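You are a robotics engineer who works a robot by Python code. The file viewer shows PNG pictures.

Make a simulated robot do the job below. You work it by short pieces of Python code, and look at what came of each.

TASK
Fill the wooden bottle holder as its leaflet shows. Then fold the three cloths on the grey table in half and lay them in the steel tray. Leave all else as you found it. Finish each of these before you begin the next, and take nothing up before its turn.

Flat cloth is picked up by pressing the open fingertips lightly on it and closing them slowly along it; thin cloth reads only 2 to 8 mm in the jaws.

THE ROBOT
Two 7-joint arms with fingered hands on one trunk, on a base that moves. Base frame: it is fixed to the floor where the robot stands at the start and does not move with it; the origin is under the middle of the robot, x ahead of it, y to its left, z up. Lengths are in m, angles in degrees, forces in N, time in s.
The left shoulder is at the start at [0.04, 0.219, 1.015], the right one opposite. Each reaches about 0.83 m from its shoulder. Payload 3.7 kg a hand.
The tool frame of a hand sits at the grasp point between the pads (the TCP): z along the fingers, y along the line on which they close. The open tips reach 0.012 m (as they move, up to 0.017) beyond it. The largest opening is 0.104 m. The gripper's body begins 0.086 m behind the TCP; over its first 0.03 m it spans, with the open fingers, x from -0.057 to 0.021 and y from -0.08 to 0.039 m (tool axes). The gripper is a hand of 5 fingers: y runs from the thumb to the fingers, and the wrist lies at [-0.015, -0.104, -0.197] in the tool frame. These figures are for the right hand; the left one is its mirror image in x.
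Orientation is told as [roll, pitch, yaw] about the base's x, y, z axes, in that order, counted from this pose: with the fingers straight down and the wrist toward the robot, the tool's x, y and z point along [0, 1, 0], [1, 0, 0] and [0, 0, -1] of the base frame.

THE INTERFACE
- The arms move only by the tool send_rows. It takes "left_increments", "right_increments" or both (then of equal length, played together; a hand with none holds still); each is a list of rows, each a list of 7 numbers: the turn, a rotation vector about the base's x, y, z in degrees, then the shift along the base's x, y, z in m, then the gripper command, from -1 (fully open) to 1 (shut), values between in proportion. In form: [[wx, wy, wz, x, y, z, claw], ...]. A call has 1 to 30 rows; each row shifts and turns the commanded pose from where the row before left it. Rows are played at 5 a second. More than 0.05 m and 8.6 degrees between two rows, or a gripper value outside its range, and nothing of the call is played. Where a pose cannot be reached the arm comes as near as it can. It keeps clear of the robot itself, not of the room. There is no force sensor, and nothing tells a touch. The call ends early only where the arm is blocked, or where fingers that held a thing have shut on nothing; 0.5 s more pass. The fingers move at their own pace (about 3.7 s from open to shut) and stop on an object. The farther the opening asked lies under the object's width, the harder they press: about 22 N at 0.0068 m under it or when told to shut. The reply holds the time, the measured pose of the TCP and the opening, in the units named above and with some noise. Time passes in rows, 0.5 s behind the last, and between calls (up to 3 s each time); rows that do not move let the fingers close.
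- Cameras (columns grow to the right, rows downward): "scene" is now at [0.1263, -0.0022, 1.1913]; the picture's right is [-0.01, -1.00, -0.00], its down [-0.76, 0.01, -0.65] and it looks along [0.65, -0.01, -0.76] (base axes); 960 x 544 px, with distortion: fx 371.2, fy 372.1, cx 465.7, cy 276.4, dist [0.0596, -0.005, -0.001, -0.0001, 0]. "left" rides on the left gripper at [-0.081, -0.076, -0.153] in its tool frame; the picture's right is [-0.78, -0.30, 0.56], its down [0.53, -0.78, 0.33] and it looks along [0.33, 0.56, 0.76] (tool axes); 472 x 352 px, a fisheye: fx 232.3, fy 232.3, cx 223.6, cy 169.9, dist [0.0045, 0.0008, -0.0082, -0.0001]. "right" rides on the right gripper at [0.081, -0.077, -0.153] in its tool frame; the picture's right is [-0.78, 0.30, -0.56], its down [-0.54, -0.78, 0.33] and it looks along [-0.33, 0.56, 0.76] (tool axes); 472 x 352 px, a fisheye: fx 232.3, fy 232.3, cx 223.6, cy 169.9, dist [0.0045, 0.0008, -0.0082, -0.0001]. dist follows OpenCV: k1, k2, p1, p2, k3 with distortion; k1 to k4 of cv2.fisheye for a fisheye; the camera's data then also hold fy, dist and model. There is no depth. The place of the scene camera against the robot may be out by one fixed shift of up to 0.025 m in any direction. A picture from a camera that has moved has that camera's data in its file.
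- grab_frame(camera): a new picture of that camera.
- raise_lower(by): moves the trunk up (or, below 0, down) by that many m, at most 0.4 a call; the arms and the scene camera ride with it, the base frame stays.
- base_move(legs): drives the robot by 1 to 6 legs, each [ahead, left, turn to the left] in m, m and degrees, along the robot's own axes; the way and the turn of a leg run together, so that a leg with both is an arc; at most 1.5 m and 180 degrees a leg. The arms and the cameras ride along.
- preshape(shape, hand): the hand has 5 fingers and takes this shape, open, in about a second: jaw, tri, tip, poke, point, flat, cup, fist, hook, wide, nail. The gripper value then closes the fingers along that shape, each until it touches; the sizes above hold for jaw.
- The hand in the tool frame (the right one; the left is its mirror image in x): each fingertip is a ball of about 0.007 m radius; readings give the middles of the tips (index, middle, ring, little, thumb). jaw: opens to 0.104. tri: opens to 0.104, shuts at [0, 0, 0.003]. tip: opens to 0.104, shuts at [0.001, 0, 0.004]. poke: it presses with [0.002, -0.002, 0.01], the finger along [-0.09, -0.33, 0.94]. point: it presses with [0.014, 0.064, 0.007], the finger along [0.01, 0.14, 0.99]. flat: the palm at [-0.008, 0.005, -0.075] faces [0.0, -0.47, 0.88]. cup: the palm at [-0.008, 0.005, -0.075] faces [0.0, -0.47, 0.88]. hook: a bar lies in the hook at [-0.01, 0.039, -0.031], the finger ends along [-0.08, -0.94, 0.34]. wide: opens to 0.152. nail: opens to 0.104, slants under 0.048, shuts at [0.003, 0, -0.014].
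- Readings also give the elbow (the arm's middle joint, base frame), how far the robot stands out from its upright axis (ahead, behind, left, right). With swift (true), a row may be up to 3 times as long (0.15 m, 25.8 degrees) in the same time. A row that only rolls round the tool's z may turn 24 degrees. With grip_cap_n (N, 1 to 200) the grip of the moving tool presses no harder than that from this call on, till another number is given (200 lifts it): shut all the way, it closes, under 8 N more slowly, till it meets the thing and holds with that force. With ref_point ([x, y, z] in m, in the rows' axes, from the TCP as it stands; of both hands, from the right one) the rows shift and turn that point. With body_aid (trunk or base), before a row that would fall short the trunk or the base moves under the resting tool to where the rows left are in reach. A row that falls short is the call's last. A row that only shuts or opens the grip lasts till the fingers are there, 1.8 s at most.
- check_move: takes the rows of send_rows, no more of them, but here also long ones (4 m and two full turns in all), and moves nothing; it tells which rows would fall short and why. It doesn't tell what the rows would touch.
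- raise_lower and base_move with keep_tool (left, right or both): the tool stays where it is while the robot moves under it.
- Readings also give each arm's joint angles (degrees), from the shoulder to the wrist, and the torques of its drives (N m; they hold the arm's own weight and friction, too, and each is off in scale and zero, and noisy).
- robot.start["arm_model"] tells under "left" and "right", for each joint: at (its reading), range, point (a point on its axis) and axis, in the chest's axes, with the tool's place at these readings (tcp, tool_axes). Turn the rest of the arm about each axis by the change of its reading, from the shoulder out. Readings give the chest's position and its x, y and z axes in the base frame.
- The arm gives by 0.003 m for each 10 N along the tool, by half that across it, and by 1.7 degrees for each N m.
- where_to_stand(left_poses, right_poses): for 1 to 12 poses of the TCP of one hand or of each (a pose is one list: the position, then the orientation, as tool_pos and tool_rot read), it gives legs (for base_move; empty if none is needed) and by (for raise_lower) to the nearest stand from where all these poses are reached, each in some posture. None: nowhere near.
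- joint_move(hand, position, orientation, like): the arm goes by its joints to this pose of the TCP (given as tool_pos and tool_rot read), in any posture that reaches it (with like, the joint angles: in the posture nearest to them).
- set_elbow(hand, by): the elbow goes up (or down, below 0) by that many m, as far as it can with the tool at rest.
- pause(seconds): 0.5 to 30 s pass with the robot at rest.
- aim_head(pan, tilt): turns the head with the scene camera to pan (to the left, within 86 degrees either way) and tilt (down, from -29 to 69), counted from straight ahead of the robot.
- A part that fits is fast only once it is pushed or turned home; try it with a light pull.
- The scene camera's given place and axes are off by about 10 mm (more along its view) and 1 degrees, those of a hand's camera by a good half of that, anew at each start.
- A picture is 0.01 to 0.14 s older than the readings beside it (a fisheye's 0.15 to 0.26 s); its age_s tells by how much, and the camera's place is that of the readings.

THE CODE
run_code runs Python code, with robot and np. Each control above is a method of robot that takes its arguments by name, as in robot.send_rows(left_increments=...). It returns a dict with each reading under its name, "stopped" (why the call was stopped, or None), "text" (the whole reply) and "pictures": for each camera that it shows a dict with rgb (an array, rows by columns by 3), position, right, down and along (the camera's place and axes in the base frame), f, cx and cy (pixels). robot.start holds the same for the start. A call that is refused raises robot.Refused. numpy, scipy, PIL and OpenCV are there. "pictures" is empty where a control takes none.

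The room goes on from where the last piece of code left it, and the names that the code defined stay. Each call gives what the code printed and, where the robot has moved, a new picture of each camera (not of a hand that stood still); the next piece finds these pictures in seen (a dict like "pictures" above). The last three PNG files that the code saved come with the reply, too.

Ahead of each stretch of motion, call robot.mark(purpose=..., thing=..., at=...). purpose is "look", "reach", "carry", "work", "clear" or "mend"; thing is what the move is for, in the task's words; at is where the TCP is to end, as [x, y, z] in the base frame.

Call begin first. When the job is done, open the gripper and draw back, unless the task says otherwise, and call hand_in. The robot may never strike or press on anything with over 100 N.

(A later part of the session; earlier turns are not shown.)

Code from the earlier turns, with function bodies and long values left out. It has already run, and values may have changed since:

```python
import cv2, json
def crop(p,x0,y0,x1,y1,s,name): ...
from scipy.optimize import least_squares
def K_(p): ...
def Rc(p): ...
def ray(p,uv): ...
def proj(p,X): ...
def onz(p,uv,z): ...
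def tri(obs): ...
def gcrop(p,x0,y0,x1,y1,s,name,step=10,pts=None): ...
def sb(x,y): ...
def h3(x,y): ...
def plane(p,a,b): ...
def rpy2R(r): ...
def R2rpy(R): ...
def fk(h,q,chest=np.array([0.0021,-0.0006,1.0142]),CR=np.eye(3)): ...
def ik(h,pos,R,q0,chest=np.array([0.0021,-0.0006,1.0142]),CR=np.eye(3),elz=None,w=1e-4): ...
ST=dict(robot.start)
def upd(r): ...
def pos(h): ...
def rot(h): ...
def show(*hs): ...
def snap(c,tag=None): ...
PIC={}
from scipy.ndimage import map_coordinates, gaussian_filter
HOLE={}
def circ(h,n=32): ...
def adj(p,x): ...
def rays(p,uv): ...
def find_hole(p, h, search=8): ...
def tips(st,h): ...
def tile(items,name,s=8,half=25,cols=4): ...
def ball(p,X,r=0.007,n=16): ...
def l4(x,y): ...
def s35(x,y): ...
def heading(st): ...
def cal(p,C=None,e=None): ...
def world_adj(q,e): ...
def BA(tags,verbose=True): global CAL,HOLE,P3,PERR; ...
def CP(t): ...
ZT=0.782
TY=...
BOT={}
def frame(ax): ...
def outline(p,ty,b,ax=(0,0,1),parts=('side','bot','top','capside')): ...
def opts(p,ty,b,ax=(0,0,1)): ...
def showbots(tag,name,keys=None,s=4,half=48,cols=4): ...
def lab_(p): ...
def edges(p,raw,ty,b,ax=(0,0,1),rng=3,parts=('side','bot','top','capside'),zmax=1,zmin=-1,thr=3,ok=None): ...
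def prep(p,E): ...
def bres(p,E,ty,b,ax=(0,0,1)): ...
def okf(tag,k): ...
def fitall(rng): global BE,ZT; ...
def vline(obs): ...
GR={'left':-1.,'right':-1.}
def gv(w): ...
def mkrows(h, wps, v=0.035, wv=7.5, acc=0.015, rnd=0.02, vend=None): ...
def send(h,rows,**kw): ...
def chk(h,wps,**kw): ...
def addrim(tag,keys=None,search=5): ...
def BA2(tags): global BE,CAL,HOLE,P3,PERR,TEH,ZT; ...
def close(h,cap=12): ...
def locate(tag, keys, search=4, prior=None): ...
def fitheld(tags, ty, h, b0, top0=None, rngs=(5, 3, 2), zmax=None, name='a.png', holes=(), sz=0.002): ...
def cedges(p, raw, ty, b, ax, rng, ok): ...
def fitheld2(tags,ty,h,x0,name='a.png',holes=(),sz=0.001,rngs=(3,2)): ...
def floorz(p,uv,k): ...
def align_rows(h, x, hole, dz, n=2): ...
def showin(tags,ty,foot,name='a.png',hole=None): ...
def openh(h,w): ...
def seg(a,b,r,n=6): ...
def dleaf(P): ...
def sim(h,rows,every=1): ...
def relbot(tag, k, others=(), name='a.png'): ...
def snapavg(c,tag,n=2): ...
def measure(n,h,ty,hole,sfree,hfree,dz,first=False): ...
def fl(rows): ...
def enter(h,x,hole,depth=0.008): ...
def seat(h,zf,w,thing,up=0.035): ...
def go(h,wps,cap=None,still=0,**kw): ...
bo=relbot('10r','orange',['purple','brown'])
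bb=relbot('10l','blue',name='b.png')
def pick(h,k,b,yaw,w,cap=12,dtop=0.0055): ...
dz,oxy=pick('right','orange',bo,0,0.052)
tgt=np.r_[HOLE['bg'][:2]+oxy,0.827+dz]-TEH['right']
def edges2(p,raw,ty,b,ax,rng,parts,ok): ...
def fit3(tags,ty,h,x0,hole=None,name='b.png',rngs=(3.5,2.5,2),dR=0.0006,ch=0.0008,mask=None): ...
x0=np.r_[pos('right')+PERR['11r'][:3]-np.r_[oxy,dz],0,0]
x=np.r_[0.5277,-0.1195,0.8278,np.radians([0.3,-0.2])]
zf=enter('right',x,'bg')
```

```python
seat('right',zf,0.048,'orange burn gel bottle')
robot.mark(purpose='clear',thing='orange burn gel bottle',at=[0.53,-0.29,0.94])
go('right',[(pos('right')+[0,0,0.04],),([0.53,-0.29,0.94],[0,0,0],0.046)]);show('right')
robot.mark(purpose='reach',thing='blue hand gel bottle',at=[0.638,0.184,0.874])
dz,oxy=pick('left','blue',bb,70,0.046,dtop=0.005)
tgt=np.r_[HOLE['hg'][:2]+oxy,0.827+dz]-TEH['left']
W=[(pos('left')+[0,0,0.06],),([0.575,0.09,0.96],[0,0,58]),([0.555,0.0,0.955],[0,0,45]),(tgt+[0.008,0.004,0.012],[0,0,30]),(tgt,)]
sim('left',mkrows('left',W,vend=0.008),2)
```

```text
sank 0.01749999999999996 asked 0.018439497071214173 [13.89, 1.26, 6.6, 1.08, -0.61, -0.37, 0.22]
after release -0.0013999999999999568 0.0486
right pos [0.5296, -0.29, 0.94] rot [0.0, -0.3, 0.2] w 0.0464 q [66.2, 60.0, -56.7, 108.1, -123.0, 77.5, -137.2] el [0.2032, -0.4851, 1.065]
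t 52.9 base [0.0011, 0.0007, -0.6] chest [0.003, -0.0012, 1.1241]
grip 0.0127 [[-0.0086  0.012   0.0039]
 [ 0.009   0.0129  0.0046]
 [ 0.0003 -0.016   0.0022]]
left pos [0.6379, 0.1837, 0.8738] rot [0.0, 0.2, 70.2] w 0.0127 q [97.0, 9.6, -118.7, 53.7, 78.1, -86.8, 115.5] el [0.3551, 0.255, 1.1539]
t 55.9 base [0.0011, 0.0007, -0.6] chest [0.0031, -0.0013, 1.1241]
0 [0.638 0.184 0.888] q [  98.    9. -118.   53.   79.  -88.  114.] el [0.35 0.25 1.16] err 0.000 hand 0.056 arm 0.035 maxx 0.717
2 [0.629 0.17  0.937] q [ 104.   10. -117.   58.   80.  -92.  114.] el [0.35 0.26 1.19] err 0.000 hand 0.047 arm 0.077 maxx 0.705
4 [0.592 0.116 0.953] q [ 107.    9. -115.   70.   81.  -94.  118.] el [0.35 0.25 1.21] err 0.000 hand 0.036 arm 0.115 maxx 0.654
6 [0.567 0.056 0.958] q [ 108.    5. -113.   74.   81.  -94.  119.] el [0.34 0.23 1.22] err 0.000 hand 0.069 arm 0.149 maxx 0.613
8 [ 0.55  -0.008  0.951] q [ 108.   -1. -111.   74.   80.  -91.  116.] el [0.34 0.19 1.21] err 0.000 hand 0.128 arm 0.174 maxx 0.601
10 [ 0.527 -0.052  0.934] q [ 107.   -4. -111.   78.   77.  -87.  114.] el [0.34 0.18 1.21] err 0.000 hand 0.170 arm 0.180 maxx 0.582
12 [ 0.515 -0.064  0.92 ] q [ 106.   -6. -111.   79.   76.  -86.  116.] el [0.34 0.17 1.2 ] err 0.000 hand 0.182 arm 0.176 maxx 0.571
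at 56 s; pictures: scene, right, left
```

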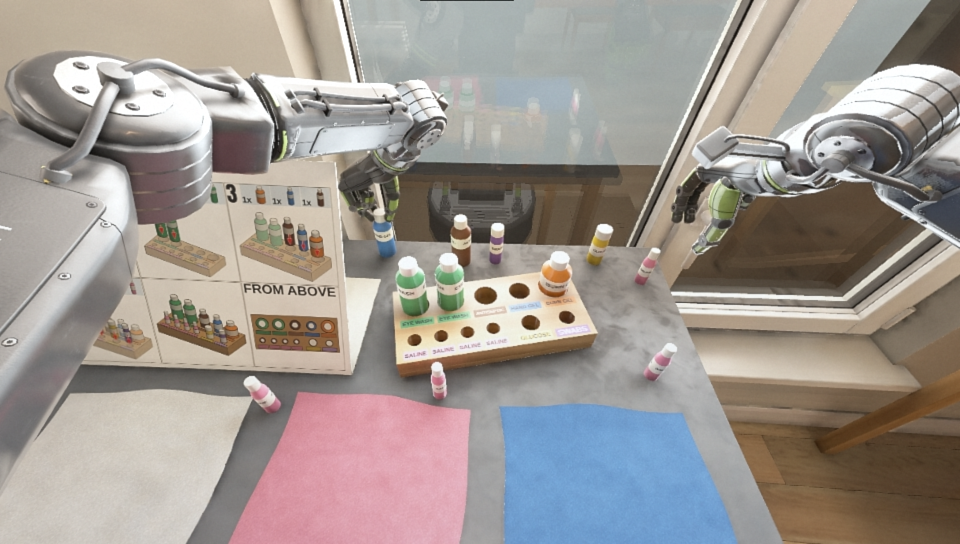

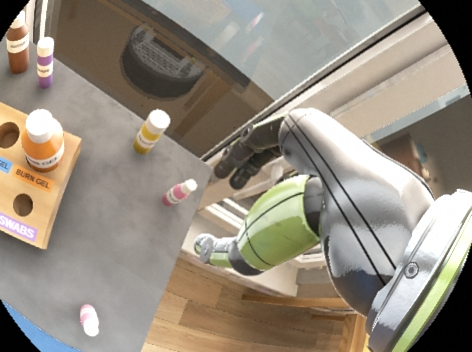

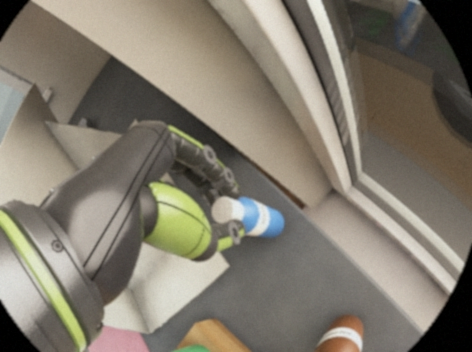

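```python
def go2(WL,WR,still=0,**kw):
    L=mkrows('left',WL,**kw);R=mkrows('right',WR,**kw);n=max(len(L),len(R))+still
    L+=[[0,0,0,0,0,0,L[-1][6]]]*(n-len(L));R+=[[0,0,0,0,0,0,R[-1][6]]]*(n-len(R))
    r=upd(robot.send_rows(left_increments=L,right_increments=R));GR['left']=L[-1][6];GR['right']=R[-1][6];return r
robot.mark(purpose='carry',thing='blue hand gel bottle',at=[0.515,-0.064,0.886])
go2(W,[([0.52,-0.36,0.94],)],still=1,vend=0.008);show()
def measure(n,h,ty,hole,sfree,hfree,dz,oxy,**kw):
    snapavg('scene',n+'s',3);snapavg(h,n+h[0],3)
    locate(n+'s',sfree);locate(n+h[0],hfree,search=6)
    e=PERR[n+h[0]];de=e[:3]+np.cross(e[3:],pos(h)-PIC[n+h[0]]['position']);de[2]=0.5*(de[2]+TEH[h][2])
    x0=np.r_[pos(h)+de-np.r_[oxy,dz],0,0];print('expected foot',x0[:3])
    return fit3([n+'s',n+h[0]],ty,h,x0,hole,**kw)
x=measure('13','left','blue','hg',['an','s1','s2','s3','s4','gl','sw'],['an','s2','s3','s4','gl','sw'],dz,oxy)
```

```text
left pos [0.5155, -0.0643, 0.9202] rot [0.0, 0.2, 29.7] w 0.0124 q [96.3, -2.7, -99.1, 80.2, 63.7, -95.9, 112.3] el [0.354, 0.184, 1.1579]
right pos [0.5204, -0.36, 0.9399] rot [-0.1, -0.3, 0.3] w 0.0464 q [63.4, 69.1, -54.7, 105.1, -116.6, 70.5, -146.5] el [0.16, -0.51, 1.08]
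t 59.1 base [0.0011, 0.0007, -0.6] chest [0.0026, -0.0023, 1.1262]
13s err [ 0.1384 -0.0324 -0.2303] [ 0.03  0.03 -0.02] {'an': 0.15, 's1': 0.12, 's2': 0.15, 's3': 0.15, 's4': 0.14, 'gl': 0.14, 'sw': 0.17}
13l err [ 0.2716  0.1354 -1.0777] [0.34 0.08 0.16] {'s2': 0.14, 's3': 0.1, 's4': 0.1, 'gl': 0.08, 'sw': 0.11}
expected foot [ 0.516  -0.0621  0.8275]
foot [ 0.516  -0.0632  0.8233] tilt [-0.66  1.62] bias [-0.54  0.97] med {'13s': (44, 0.3), '13l': (47, 0.17)} top-tcp [-0.6  3.8  0.1]
to hole [ 0.5 -0.6 -4.4]
at 59 s; pictures: scene, right, left, b.png
```

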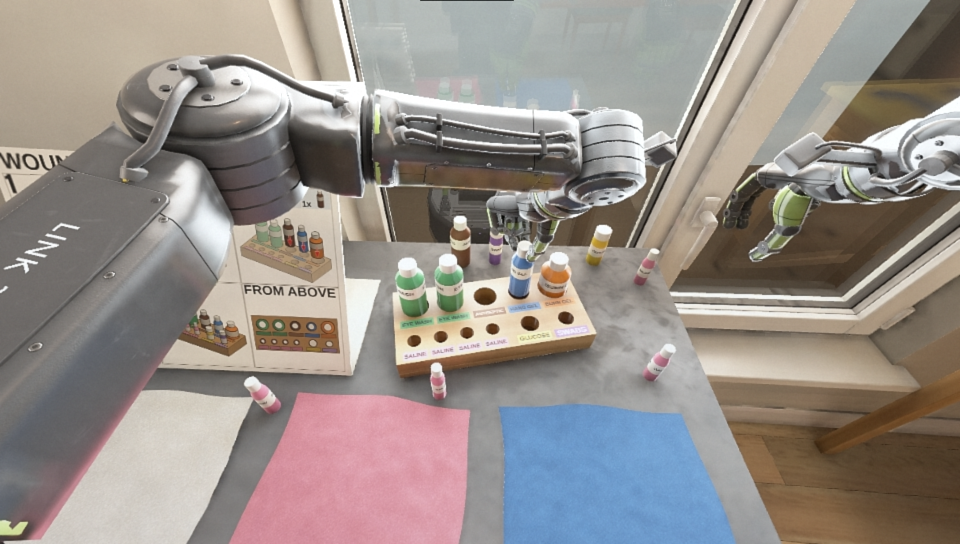

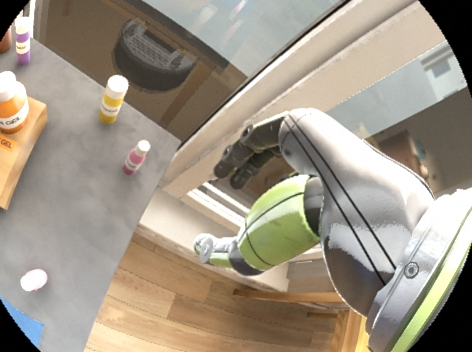

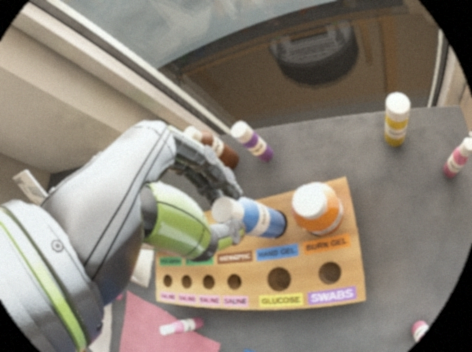

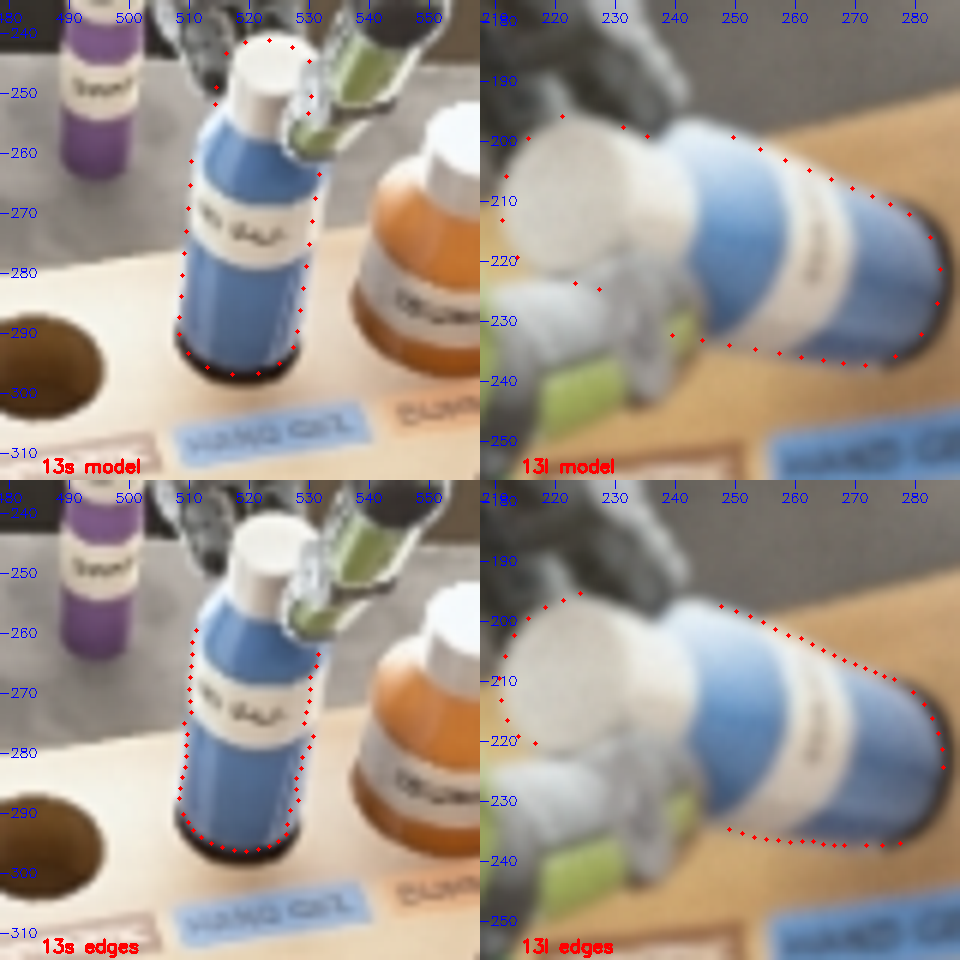

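```python
import inspect
def fit3(tags,ty,h,x0,hole=None,name='b.png',rngs=(3.5,2.5,2),dR=0.0006,ch=0.0008,mask=None,wb=0.4):
    T=list(TY[ty]);T[0]-=dR;Q={t:CP(t) for t in tags};x=np.r_[x0,np.zeros(len(tags))];z0=x0[2];top0=x0[:2]+x0[3:5]*T[4]
    def ls(r): return np.sign(r)*np.sqrt(2*(np.sqrt(1+r*r)-1))
    for rg in rngs:
        E={}
        for t in tags:
            hand=PIC[t]['cam']!='scene';tp=proj(Q[t],tips(PIC[t]['st'],h)[[4,0,1]]);ax=np.r_[x[3:5],1]
            ok=(lambda o,u:np.linalg.norm(u-tp[0])>(17 if hand else 8) and (mask is None or mask(t,o,u)))
            e=edges2(Q[t],PIC[t],T,x[:3],ax,rg,('side','bot','top') if hand else('side','bot'),ok)
            if e:E[t]=prep(Q[t],e)
        def rs(x,i,t):
            r=bres(Q[t],E[t],T,x[:3],np.r_[x[3:5],1]);k=E[t][0]
            return np.where(k=='bot',(r+ch*0.5-x[5+i])*wb,np.where(k=='side',r-x[5+i],r))
        f=lambda x:np.concatenate([0.5*ls(rs(x,i,t)/0.0004) for i,t in enumerate(tags) if t in E]+[[(x[2]-z0)/0.0004],x[3:5]/0.03,x[5:]/0.0004,(x[:2]+x[3:5]*T[4]-top0)/0.001])
        x=least_squares(f,x,x_scale=1e-3).x
    ax=np.r_[x[3:5],1];print('foot',x[:3],'tilt',np.degrees(x[3:5]).round(2),'bias',(x[5:]*1000).round(2),'med',{t:(len(E[t][0]),round(float(np.median(abs(rs(x,i,t))))*1000,2)) for i,t in enumerate(tags) if t in E},'top-tcp',((x[:3]+ax*T[4]-pos(h))*1000).round(1))
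    if hole: print('to hole',((HOLE[hole][:3]-x[:3])*1000).round(1))
    it=[];half=50
    for t in tags:
        c=proj(Q[t],x[:3]+ax*T[4]*(0.35 if PIC[t]['cam']=='scene' else 0.5));it.append((Q[t],c,opts(Q[t],T,x[:3],ax)[::2],t+' model'))
    tile(it,name,7,half,len(tags));return x[:5]
x=fit3(['13s','13l'],'blue','left',np.r_[0.516,-0.0628,0.8275,0,0],'hg')
```

```text
foot [ 0.5158 -0.0634  0.8271] tilt [-0.82 -0.15] bias [0.31 0.69] med {'13s': (44, 0.54), '13l': (45, 0.22)} top-tcp [-1.1  0.7  3.9]
to hole [ 0.7 -0.5 -8.2]
at 59 s; pictures: b.png
```

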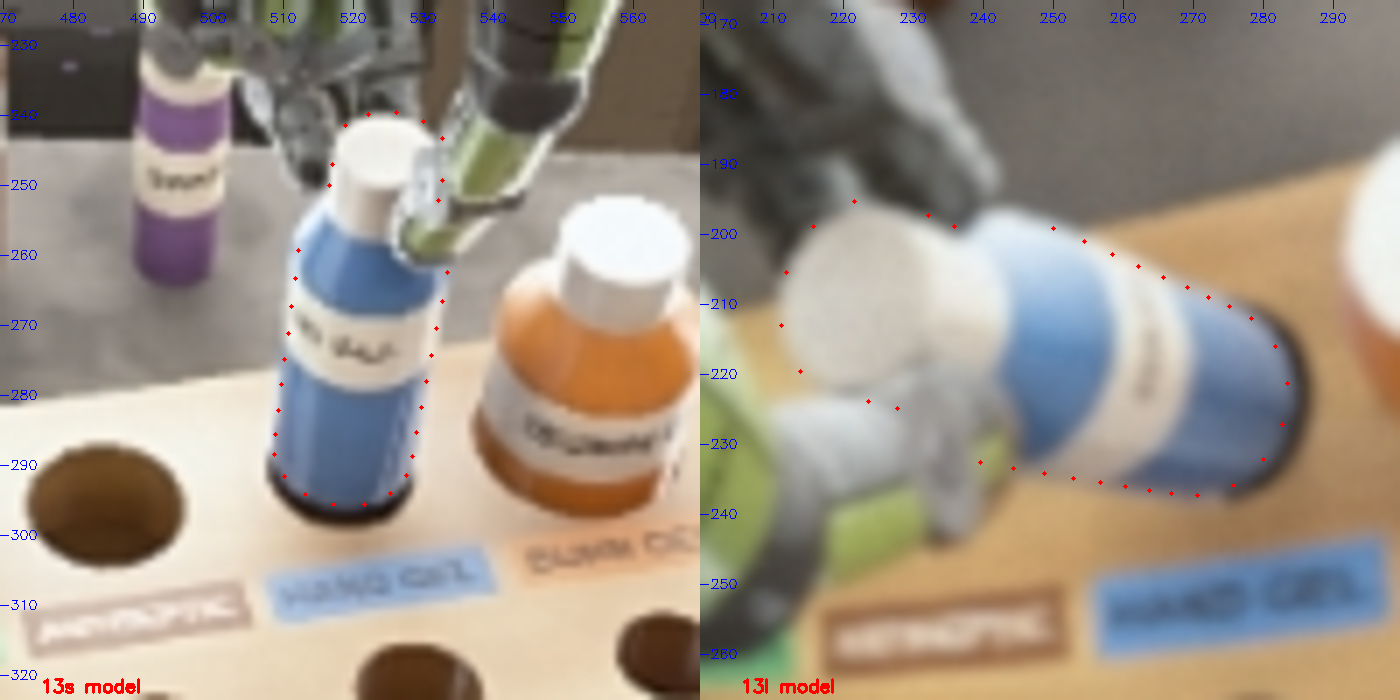

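```python
ZF=0.7935
def put(h,x,hole,ty,w,thing,n):
    before=PIC[n+h[0]];z0=pos(h)[2];zf=enter(h,x,hole);lag=(x[2]-zf)-(z0-pos(h)[2])
    after=snapavg(h,n+'in',2)
    c=proj(CP(n+h[0]),x[:3]+[0,0,TY[ty][4]*0.85]).round().astype(int)
    g=lambda p:cv2.cvtColor(p['rgb'],cv2.COLOR_RGB2GRAY).astype(np.float32)
    A=g(before)[c[1]-13:c[1]+14,c[0]-24:c[0]+25];B=g(after)[c[1]-19:c[1]+20,c[0]-30:c[0]+31]
    m=cv2.matchTemplate(B,A,cv2.TM_CCOEFF_NORMED);j=np.unravel_index(m.argmax(),m.shape);print('lag',lag,'shift in hand px',np.array(j)-6,m.max())
    if lag<0.0009 and max(abs(np.array(j)-6))<=1: seat(h,zf,w,thing);return True,zf
    print('NOT SEATED: look first');return False,zf
ok,zf=put('left',x,'hg','blue',0.042,'blue hand gel bottle','13')
```

```text
left pos [0.5176, -0.0638, 0.9045] rot [0.2, 0.6, 29.8] w 0.0124 q [90.6, -2.4, -94.4, 79.1, 57.3, -99.0, 109.8] el [0.3561, 0.186, 1.1259]
t 60.7 base [0.0011, 0.0007, -0.6] chest [0.0024, -0.0023, 1.1233]
sank 0.015700000000000047 asked 0.016187562581071013 [17.99, -0.12, 5.75, -0.67, -0.62, -0.04, 0.0]
lag 0.00048756258107096606 shift in hand px [0 0] 0.9772709
sank 0.017799999999999927 asked 0.01743949707121417 [17.84, -0.05, 5.7, 0.14, -0.65, -0.13, 0.0]
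after release 0.00029999999999996696 0.0427
at 63 s; pictures: scene, left
```

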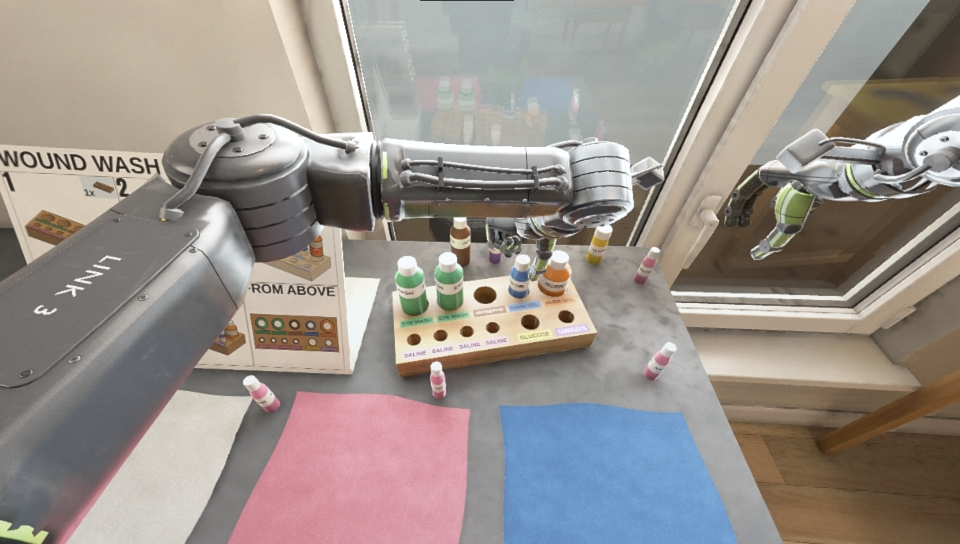

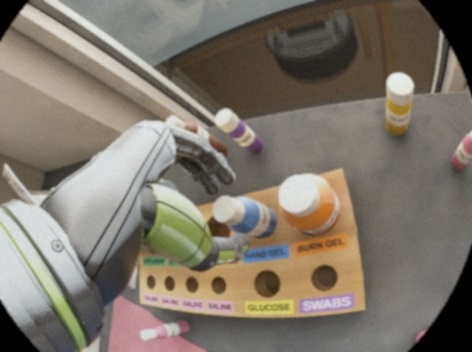

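```python
def handmodel(h,w):
    yt=w/2+0.007;M=[]
    for xx,xt in((.008,.009),(-.011,-.009)):
        m=np.array([xx,.03,-.066]);a=np.arctan2(yt-.03,.07)+np.radians(30);pip=m+.042*np.array([0,np.sin(a),np.cos(a)]);tp=np.array([xt,yt,.004]);dip=(pip+tp)/2+[0,.004,.002]
        M+=seg(m,pip,.0105,4)+seg(pip,dip,.009,3)+seg(dip,tp,.0075,3)
    for xx,dzz in((-.028,0),(-.044,-.008)):
        M+=seg([xx,.027,-.066+dzz],[xx,.016,-.026+dzz],.0105,4)+seg([xx,.016,-.026+dzz],[xx,-.01,-.035+dzz],.009,3)
    M+=seg([0,-yt,.002],[0,-yt-.011,-.016],.009,3)+seg([0,-yt-.011,-.016],[0,-w*.3-.032,-.045],.012,3)+seg([0,-w*.3-.032,-.05],[0,-.03,-.095],.018,3)
    M+=seg([-.015,-.104,-.197],[-.015,-.055,-.132],.042,4)+seg([-.038,-.035,-.115],[-.042,.02,-.08],.017)+seg([.002,-.035,-.115],[.004,.02,-.08],.017)+seg([-.015,-.09,-.175],[.085,-.09,-.165],.015,4)+[[.085,-.085,-.165,.028]]
    M=np.array(M)
    if h=='left':M[:,0]*=-1
    return M
def dbot(P,ty,b):
    R,Hb,rc_,hc,H=TY[ty];zs=np.linspace(0,H,30);rr=np.interp(zs,[0,Hb,H-hc,H],[R,R,rc_,rc_])
    r=np.hypot(P[:,0]-b[0],P[:,1]-b[1]);return np.hypot(np.clip(r[:,None]-rr,0,None),P[:,2:3]-b[2]-zs).min(1)
HT=dict(e1='green',e2='green',an='brown',hg='blue',bg='orange',s1='pink',s2='pink',s3='pink',s4='pink',gl='yellow',sw='purple')
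def clear_at(h,hole,yaw,w,filled):
    M=handmodel(h,w);P=np.r_[HOLE[hole][:2],ZF+TY[HT[hole]][4]-0.005];W=P+M[:,:3]@rpy2R([0,0,yaw]).T
    d={k:(dbot(W,HT[k],np.r_[HOLE[k][:2],ZF])-M[:,3]).min() for k in filled if k!=hole};k=min(d,key=d.get);return '%d:%d%s'%(yaw,d[k]*1000,k)
back=['e1','e2','an','hg','bg']
for h,hole,w,fil in [('right','an',.04,back),('right','sw',.038,back),('right','gl',.042,back+['sw'])]+[(h,k,.026,back+['sw','gl']+f) for h in('right','left') for k,f in(('s1',['s2','s3','s4']),('s2',['s1','s3','s4']),('s3',['s2','s4']),('s4',['s3']))]:
    print(h,hole,[clear_at(h,hole,y,w,fil) for y in range(-90,121,15)])
ch=np.array(ST['chest position'])
for h,nm,P,yaws in [('left','p1',[.326,.283,.85],(-60,-30,0,30,60,90)),('left','s1',[.415,.096,.87],(-60,-30,0,30,60,90)),('left','p2',[.353,.054,.85],(-30,0,30,60)),('right','p3',[.396,-.252,.85],(-60,-30,0,30,60)),('right','s3',[.432,.018,.87],(-60,-30,0,30,60))]:
    for y in yaws:
        q0=np.array(ST[h+'_joint angles']);q,e,a,J=ik(h,np.array(P),rpy2R([0,0,y]),q0,ch);print(h,nm,y,q.round(0),round(e,4),J[3].round(2))
```

```text
right an ['-90:-3e2', '-75:-5e2', '-60:-1e2', '-45:5hg', '-30:13hg', '-15:18hg', '0:20hg', '15:24hg', '30:18e2', '45:11e2', '60:6e2', '75:-3e2', '90:-8e2', '105:-7e2', '120:-8e2']
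right sw ['-90:34bg', '-75:31bg', '-60:24bg', '-45:18bg', '-30:12bg', '-15:2bg', '0:-2bg', '15:0bg', '30:-2bg', '45:3bg', '60:12bg', '75:9bg', '90:9bg', '105:13bg', '120:18bg']
right gl ['-90:-6sw', '-75:-4sw', '-60:-6sw', '-45:0sw', '-30:11sw', '-15:1hg', '0:-5hg', '15:-3hg', '30:-5hg', '45:2hg', '60:8hg', '75:1hg', '90:0sw', '105:-3sw', '120:1sw']
right s1 ['-90:-4s2', '-75:-4s2', '-60:-4s2', '-45:-2s2', '-30:1e1', '-15:-6e1', '0:-8e1', '15:-9e1', '30:-7e1', '45:0e1', '60:-3e1', '75:-6e1', '90:-2e1', '105:-1e1', '120:0e1']
right s2 ['-90:-4s3', '-75:-4s3', '-60:-4s3', '-45:-2s3', '-30:-3e2', '-15:-5e2', '0:-5e2', '15:-4e2', '30:-2e1', '45:-2e1', '60:-2e2', '75:-3s1', '90:-4s1', '105:-4s1', '120:-4s1']
right s3 ['-90:-4s4', '-75:-4s4', '-60:-4s4', '-45:-2s4', '-30:5s4', '-15:6e2', '0:-3e2', '15:-7e2', '30:-5e2', '45:-7e2', '60:-1e2', '75:-3s2', '90:-5e2', '105:-4s2', '120:-4s2']
right s4 ['-90:-1gl', '-75:-1s3', '-60:-1gl', '-45:2gl', '-30:10an', '-15:2an', '0:-3an', '15:-1an', '30:-2an', '45:4an', '60:3s3', '75:-3s3', '90:-4s3', '105:-4s3', '120:-4s3']
left s1 ['-90:-4s2', '-75:-4s2', '-60:-6e1', '-45:-1e1', '-30:0e1', '-15:-8e1', '0:-8e1', '15:-9e1', '30:-5e1', '45:3e1', '60:10s2', '75:4s2', '90:0s2', '105:-1s2', '120:0s2']
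left s2 ['-90:-4s3', '-75:-4s3', '-60:-4s3', '-45:-1s3', '-30:-4e2', '-15:-5e2', '0:-5e2', '15:-2e2', '30:-2e1', '45:-2e1', '60:0e1', '75:-4s1', '90:-4s1', '105:-4s1', '120:-4s1']
left s3 ['-90:-4s4', '-75:-4s4', '-60:-4s4', '-45:-4e2', '-30:-3e2', '-15:3e2', '0:-4e2', '15:-8e2', '30:-6e2', '45:-5e2', '60:1e2', '75:-4s2', '90:-4s2', '105:-4s2', '120:-4s2']
left s4 ['-90:-1gl', '-75:-1s3', '-60:-3an', '-45:0an', '-30:9an', '-15:0an', '0:-3an', '15:-2an', '30:-1an', '45:7an', '60:2s3', '75:-4s3', '90:-4s3', '105:-4s3', '120:-4s3']
left p1 -60 [  86.   92. -103.  128.  100.  -44.  -34.] 0.0 [0.05 0.54 1.12]
left p1 -30 [  80.   95. -101.  139.   61.  -41.   23.] 0.0 [0.03 0.54 1.12]
left p1 0 [ 49.  89. -70. 143.  41. -60.  67.] 0.0115 [0.06 0.53 1.11]
left p1 30 [   9.   46.  -16.  143.   21. -114.   66.] 0.017 [0.09 0.44 0.91]
left p1 60 [  83.   61. -103.  143.   50. -111.  141.] 0.0 [0.21 0.48 1.1 ]
left p1 90 [  89.   52. -107.  132.   72. -114.  171.] 0.0 [0.25 0.46 1.12]
left s1 -60 [ 82.  52. -92. 120.  75. -49.  10.] 0.0 [0.25 0.46 1.09]
left s1 -30 [  92.   48. -105.  128.   49.  -58.   63.] 0.0 [0.27 0.44 1.13]
left s1 0 [  90.   38. -103.  130.   45.  -83.   98.] 0.0 [0.3  0.4  1.12]
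left s1 30 [  88.   28. -100.  123.   52. -104.  125.] 0.0 [0.33 0.35 1.11]
left s1 60 [  89.   19. -100.  112.   68. -114.  151.] 0.0 [0.35 0.3  1.11]
left s1 90 [ 114.    3. -130.   99.  107.  -88.  171.] 0.0 [0.34 0.22 1.24]
left p2 -30 [  90.   39. -109.  137.   38.  -67.   82.] 0.0 [0.3  0.4  1.12]
left p2 0 [  87.   27. -106.  136.   41.  -94.  113.] 0.0 [0.33 0.34 1.11]
left p2 30 [  83.   17. -101.  128.   53. -113.  139.] 0.0 [0.35 0.29 1.08]
left p2 60 [  89.    9. -104.  116.   74. -114.  167.] 0.0 [0.36 0.25 1.11]
right p3 -60 [  75.   50.  -90.  128. -131.  114.  -47.] 0.0 [ 0.25 -0.45  1.07]
right p3 -30 [  48.   58.  -61.  135. -148.  103.  -87.] 0.0 [ 0.18 -0.48  1.01]
right p3 0 [  47.   71.  -61.  136. -141.   74. -114.] 0.0 [ 0.13 -0.52  1.05]
right p3 30 [  50.   78.  -63.  129. -119.   51. -154.] 0.0 [ 0.11 -0.53  1.08]
right p3 60 [ 122.   67. -146.  126. -108.   27. -171.] 0.0183 [ 0.16 -0.51  1.18]
right s3 -60 [  88.   -2.  -99.   89. -110.  114.  -31.] 0.0 [ 0.36 -0.19  1.11]
right s3 -30 [  77.    6.  -88.  104. -134.  114.  -61.] 0.0 [ 0.35 -0.24  1.05]
right s3 0 [  62.   14.  -74.  113. -151.  105.  -99.] 0.0 [ 0.32 -0.28  0.99]
right s3 30 [  63.   23.  -72.  116. -140.   84. -127.] 0.0 [ 0.31 -0.33  0.99]
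right s3 60 [  64.   28.  -71.  110. -119.   68. -163.] 0.0 [ 0.3  -0.35  1.01]
at 63 s; pictures: none, as the robot has not moved
```

```python
def ovl(tag,h,half=45,s=7):
    p=CP(tag) if PIC[tag]['cam']=='scene' else cal(PIC[tag]);st=p['st'];w=2*(np.mean([st[h+'_fingertips'][0][1],st[h+'_fingertips'][1][1],-st[h+'_fingertips'][4][1],-st[h+'_fingertips'][4][1]])-0.007)
    M=handmodel(h,w);R=rpy2R(st[h+'_tool_rot']);W=np.array(st[h+'_tool_pos'])+(TEH[h] if p['cam']=='scene' else 0)+M[:,:3]@R.T
    idx=[0,3,6,9,13,16,20,23,26,30,33,34,36,39]
    c=proj(p,np.array(st[h+'_tool_pos'])+[0,0,0.03]);return (p,c,np.vstack([ball(p,W[i],M[i,3],14) for i in idx]),tag)
snapavg('scene','14s')
tile([ovl('10s','left'),ovl('14s','right'),ovl('13s','left'),ovl('13l','left')],'a.png',7,50,2)
```

```text
at 63 s; pictures: a.png
```

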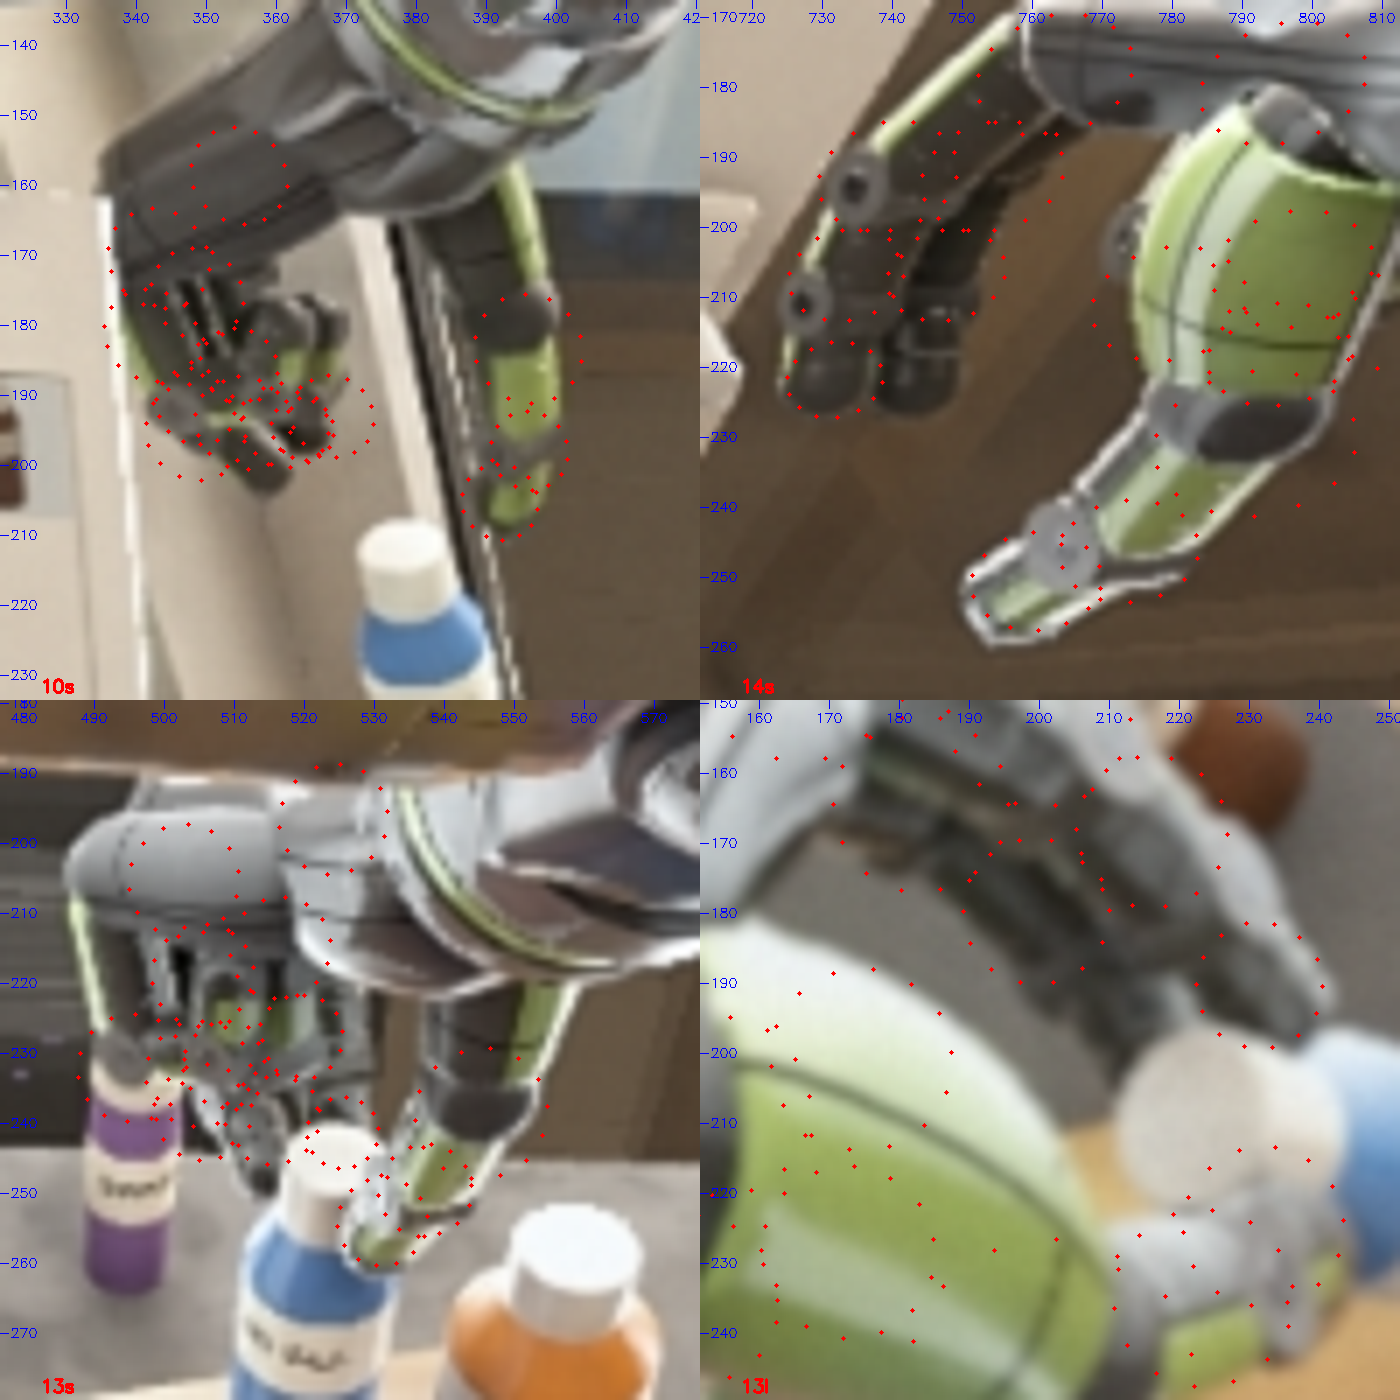

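```python
def intool(tag,h,uv,xt):
    p=CP(tag);st=p['st'];R=rpy2R(st[h+'_tool_rot']);t=np.array(st[h+'_tool_pos'])+TEH[h];o,d=ray(p,uv);o=R.T@(o-t);d=R.T@d;return o+d*(xt-o[0])/d[0]
for n,uv,xt in [('PIP',(734.7,194.3),.016),('DIP',(726.8,211),.016),('tip',(730.3,221.3),.009),('thumb IP',(764.5,245.5),.008),('thumb spur',(781,250),0),('thumb tip',(756,253.5),0),('thumb MCP',(793,227),0)]: print(n,intool('14s','right',uv,xt))
print(ST['right_fingertips'])
for n,uv,xt in [('little PIP',(344,192),.05),('ring PIP',(349,195),.028),('thumb',(393,205),0)]: print(n,intool('10s','left',uv,xt))
```

```text
PIP [ 0.016   0.0465 -0.0303]
DIP [ 0.016   0.0413 -0.006 ]
tip [0.009  0.0328 0.0054]
thumb IP [ 0.008  -0.0379 -0.0142]
thumb spur [ 0.     -0.0524 -0.0206]
thumb tip [ 0.     -0.0275  0.0097]
thumb MCP [ 0.     -0.0438 -0.0491]
[[0.0094, 0.0292, 0.003], [-0.0089, 0.0295, 0.0042], [-0.0247, -0.0076, -0.0558], [-0.0371, -0.0083, -0.0611], [-0.0006, -0.0307, 0.0027]]
little PIP [ 0.05    0.0172 -0.0436]
ring PIP [ 0.028   0.0295 -0.0203]
thumb [ 0.     -0.0331  0.0009]
at 63 s; pictures: none, as the robot has not moved
```

```python
def handmodel(h,w):
    yt=w/2+0.007;M=[]
    for xx,xt in((.008,.009),(-.011,-.009)):
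        m=np.array([xx,.026,-.072]);a=np.arctan2(yt-.026,.076);b=a+np.radians(22);pip=m+.045*np.array([0,np.sin(b),np.cos(b)]);tp=np.array([xt,yt,.004]);c=a-np.radians(42);dip=tp-.0155*np.array([0,np.sin(c),np.cos(c)])
        M+=seg(m,pip,.009,4)+seg(pip,dip,.0085,3)+seg(dip,tp,.0075,3)
    for xx,dzz in((-.028,0),(-.044,-.008)):
        M+=seg([xx,.026,-.07+dzz],[xx,.02,-.03+dzz],.0095,4)+seg([xx,.02,-.03+dzz],[xx,-.006,-.037+dzz],.009,3)
    M+=seg([0,-yt,.002],[0,-yt-.008,-.016],.0085,3)+seg([0,-yt-.008,-.016],[0,-yt*.5-.029,-.048],.011,3)+seg([0,-yt*.5-.029,-.05],[0,-.03,-.095],.017,3)+[[0,-yt-.019,-.02,.005]]
    M+=seg([-.015,-.104,-.197],[-.015,-.055,-.132],.042,4)+seg([-.038,-.035,-.115],[-.042,.02,-.08],.017)+seg([.002,-.035,-.115],[.004,.02,-.08],.017)+seg([-.015,-.09,-.175],[.085,-.09,-.165],.015,4)+[[.085,-.085,-.165,.028]]
    M=np.array(M)
    if h=='left':M[:,0]*=-1
    return M
for h,hole,w,fil in [('right','an',.04,back),('right','sw',.034,back),('right','gl',.038,back+['sw'])]: print(h,hole,[clear_at(h,hole,y,w,fil) for y in range(-60,91,10)])
for nm,od in(('L>R',['s1','s2','s3','s4']),('R>L',['s4','s3','s2','s1'])):
    for h in('left','right'):
        for i,k in enumerate(od): print(nm,h,k,[clear_at(h,k,y,.021,back+['sw','gl']+od[:i]) for y in range(-60,91,10)])
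```

```text
right an ['-60:1e2', '-50:4hg', '-40:8hg', '-30:14hg', '-20:19hg', '-10:23hg', '0:25hg', '10:28hg', '20:23e2', '30:18e2', '40:14e2', '50:9e2', '60:6e2', '70:2e2', '80:-2e2', '90:-5e2']
right sw ['-60:24bg', '-50:20bg', '-40:16bg', '-30:14bg', '-20:8bg', '-10:4bg', '0:3bg', '10:4bg', '20:3bg', '30:3bg', '40:5bg', '50:9bg', '60:13bg', '70:12bg', '80:13bg', '90:14bg']
right gl ['-60:0sw', '-50:2sw', '-40:7sw', '-30:13hg', '-20:8hg', '-10:4hg', '0:2hg', '10:3hg', '20:2hg', '30:1hg', '40:4hg', '50:9hg', '60:8hg', '70:5hg', '80:4hg', '90:3sw']
L>R left s1 ['-60:-6e1', '-50:-5e1', '-40:0e1', '-30:3e1', '-20:0e1', '-10:0e1', '0:0e1', '10:0e1', '20:0e1', '30:1e1', '40:4e1', '50:9e1', '60:14e1', '70:19e1', '80:24e1', '90:27e1']
L>R left s2 ['-60:0e2', '-50:6e2', '-40:5e2', '-30:1e1', '-20:1e1', '-10:4e2', '0:3e2', '10:3e2', '20:5e1', '30:5e1', '40:7e1', '50:6e1', '60:2s1', '70:-2s1', '80:-5s1', '90:-5s1']
L>R left s3 ['-60:0e2', '-50:-1e2', '-40:-5e2', '-30:-3e2', '-20:1e2', '-10:5e2', '0:1e2', '10:0e2', '20:1e2', '30:1e2', '40:1e2', '50:2e2', '60:2s2', '70:-2s2', '80:-5s2', '90:-5s2']
L>R left s4 ['-60:-1an', '-50:-1an', '-40:2an', '-30:9an', '-20:7an', '-10:5an', '0:5an', '10:7an', '20:5an', '30:6an', '40:9an', '50:7s3', '60:2s3', '70:-2s3', '80:-5s3', '90:-5s3']
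L>R right s1 ['-60:20e1', '-50:15e1', '-40:10e1', '-30:5e1', '-20:2e1', '-10:0e1', '0:0e1', '10:1e1', '20:0e1', '30:0e1', '40:2e1', '50:2e1', '60:-4e1', '70:-6e1', '80:-4e1', '90:-1e1']
L>R right s2 ['-60:3s1', '-50:6s1', '-40:7e2', '-30:4e2', '-20:2e2', '-10:3e2', '0:3e2', '10:2e2', '20:3e2', '30:6e1', '40:2e2', '50:-2e2', '60:-2e2', '70:-2s1', '80:-5s1', '90:-5s1']
L>R right s3 ['-60:3s2', '-50:6s2', '-40:9s2', '-30:13s2', '-20:11e2', '-10:7e2', '0:3e2', '10:1e2', '20:1e2', '30:2e2', '40:0e2', '50:1e2', '60:2s2', '70:-2s2', '80:-5s2', '90:-5s2']
L>R right s4 ['-60:3s3', '-50:6s3', '-40:9gl', '-30:13an', '-20:10an', '-10:6an', '0:5an', '10:7an', '20:5an', '30:4an', '40:7an', '50:7s3', '60:2s3', '70:-2s3', '80:-5s3', '90:-5s3']
R>L left s4 ['-60:-1an', '-50:-1an', '-40:2an', '-30:9an', '-20:7an', '-10:5an', '0:5an', '10:7an', '20:5an', '30:6an', '40:9an', '50:12an', '60:16an', '70:16gl', '80:13gl', '90:11gl']
R>L left s3 ['-60:-5s4', '-50:-4s4', '-40:-5e2', '-30:-3e2', '-20:1e2', '-10:5e2', '0:1e2', '10:0e2', '20:1e2', '30:1e2', '40:1e2', '50:2e2', '60:6e2', '70:8s4', '80:5s4', '90:3s4']
R>L left s2 ['-60:-6s3', '-50:-4s3', '-40:0s3', '-30:1e1', '-20:1e1', '-10:4e2', '0:3e2', '10:3e2', '20:5e1', '30:5e1', '40:7e1', '50:6e1', '60:6e1', '70:8s3', '80:5s3', '90:2s3']
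R>L left s1 ['-60:-6e1', '-50:-5e1', '-40:0s2', '-30:3e1', '-20:0e1', '-10:0e1', '0:0e1', '10:0e1', '20:0e1', '30:1e1', '40:4e1', '50:9e1', '60:11s2', '70:8s2', '80:5s2', '90:3s2']
R>L right s4 ['-60:5gl', '-50:6gl', '-40:9gl', '-30:13an', '-20:10an', '-10:6an', '0:5an', '10:7an', '20:5an', '30:4an', '40:7an', '50:10an', '60:3an', '70:-1an', '80:-1an', '90:1an']
R>L right s3 ['-60:-5s4', '-50:-4s4', '-40:0s4', '-30:4s4', '-20:10s4', '-10:7e2', '0:3e2', '10:1e2', '20:1e2', '30:2e2', '40:0e2', '50:1e2', '60:3e2', '70:3e2', '80:-2e2', '90:-5e2']
R>L right s2 ['-60:-6s3', '-50:-4s3', '-40:0s3', '-30:4e2', '-20:2e2', '-10:3e2', '0:3e2', '10:2e2', '20:3e2', '30:6e1', '40:2e2', '50:-2e2', '60:-2e2', '70:1e2', '80:3e2', '90:2e2']
R>L right s1 ['-60:-5s2', '-50:-4s2', '-40:0s2', '-30:4s2', '-20:2e1', '-10:0e1', '0:0e1', '10:1e1', '20:0e1', '30:0e1', '40:2e1', '50:2e1', '60:-4e1', '70:-6e1', '80:-4e1', '90:-1e1']
at 63 s; pictures: none, as the robot has not moved
```

```python
W=[(pos('left')+[0,0,0.06],),([0.39,0.06,0.96],[0,0,0]),([0.335,0.22,0.93],[0,0,-45]),([0.326,0.283,0.885],[0,0,-50],0.034)]
sim('left',mkrows('left',W,vend=0.008)+[[0,0,0,0,0,-0.033,0]],2);chk('left',W)
```

```text
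0 [ 0.517 -0.064  0.901] q [ 90.  -3. -95.  78.  57. -99. 110.] el [0.36 0.18 1.12] err 0.000 hand 0.183 arm 0.120 maxx 0.573
2 [ 0.505 -0.052  0.948] q [  94.    1.  -91.   85.   60. -102.  107.] el [0.36 0.2  1.15] err 0.000 hand 0.169 arm 0.133 maxx 0.562
4 [ 0.457 -0.005  0.953] q [  95.   14.  -90.  108.   60. -101.  106.] el [0.35 0.27 1.15] err 0.000 hand 0.130 arm 0.139 maxx 0.515
6 [0.409 0.042 0.958] q [ 96.  27. -89. 126.  60. -98. 101.] el [0.33 0.34 1.16] err 0.000 hand 0.106 arm 0.158 maxx 0.467
8 [0.379 0.092 0.954] q [ 95.  42. -89. 138.  59. -88.  87.] el [0.29 0.42 1.15] err 0.000 hand 0.085 arm 0.193 maxx 0.438
10 [0.361 0.143 0.944] q [ 93.  61. -89. 143.  62. -72.  63.] el [0.21 0.49 1.14] err 0.000 hand 0.067 arm 0.223 maxx 0.419
12 [0.344 0.195 0.935] q [ 91.  79. -89. 142.  74. -58.  31.] el [0.12 0.52 1.13] err 0.000 hand 0.066 arm 0.220 maxx 0.406
14 [0.331 0.246 0.912] q [ 88.  90. -91. 138.  87. -50.   1.] el [0.06 0.53 1.12] err 0.000 hand 0.067 arm 0.208 maxx 0.396
16 [0.327 0.277 0.889] q [ 85.  95. -94. 134.  92. -47. -14.] el [0.03 0.54 1.12] err 0.000 hand 0.061 arm 0.197 maxx 0.392
18 [0.326 0.283 0.852] q [ 81.  94. -99. 132.  89. -40. -17.] el [0.04 0.54 1.12] err 0.000 hand 0.043 arm 0.179 maxx 0.391
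every row is in reach
left fingertips at the last pose, as now bent (base frame): [[0.337, 0.256, 0.881], [0.351, 0.268, 0.882], [0.341, 0.305, 0.942], [0.348, 0.314, 0.947], [0.307, 0.306, 0.882]]
at 63 s; pictures: scene
```

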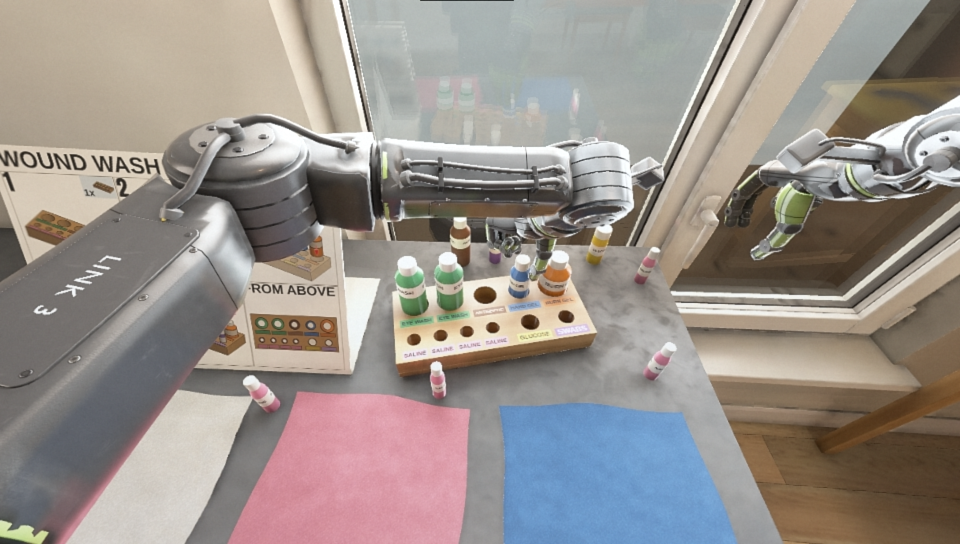

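```python
robot.mark(purpose='clear',thing='blue hand gel bottle',at=[0.326,0.283,0.89])
W=[(pos('left')+[0,0,0.06],),([0.415,0.06,0.96],[0,0,-8]),([0.35,0.21,0.935],[0,0,-45]),([0.326,0.283,0.885],[0,0,-50],0.034)]
go('left',W,vend=0.012);show('left')
robot.mark(purpose='reach',thing='brown antiseptic bottle',at=[0.617,0.038,0.875])
go('right',[([0.61,0.0,0.94],[0,0,5]),([0.6172,0.0383,0.905],[0,0,8],0.046)],vend=0.008,still=1);show('right')
snapavg('scene','15s');snapavg('right','15r');snapavg('left','15l')
b=relbot('15r','brown');bp1=relbot('15l','p1',name='b.png')
```

```text
left pos [0.3269, 0.2826, 0.8849] rot [-0.2, 0.5, -50.1] w 0.0329 q [82.4, 94.9, -91.9, 133.1, 93.5, -47.0, -15.7] el [0.0331, 0.537, 1.124]
t 67.3 base [0.0011, 0.0007, -0.6] chest [0.0009, -0.0, 1.1224]
right pos [0.6175, 0.0369, 0.9049] rot [0.1, 0.3, 7.8] w 0.0464 q [75.8, 5.5, -70.3, 68.7, -138.5, 77.6, -128.7] el [0.3501, -0.231, 1.0529]
t 71.4 base [0.0011, 0.0007, -0.6] chest [0.0017, 0.0022, 1.124]
brown [0.6171 0.039  0.7805] vs map [-3.1  1.2  0.1] med 0.22
p1 [0.3231 0.2867 0.781 ] vs map [-3.3  3.5  0.6] med 0.28
at 71 s; pictures: scene, right, left, a.png, b.png
```

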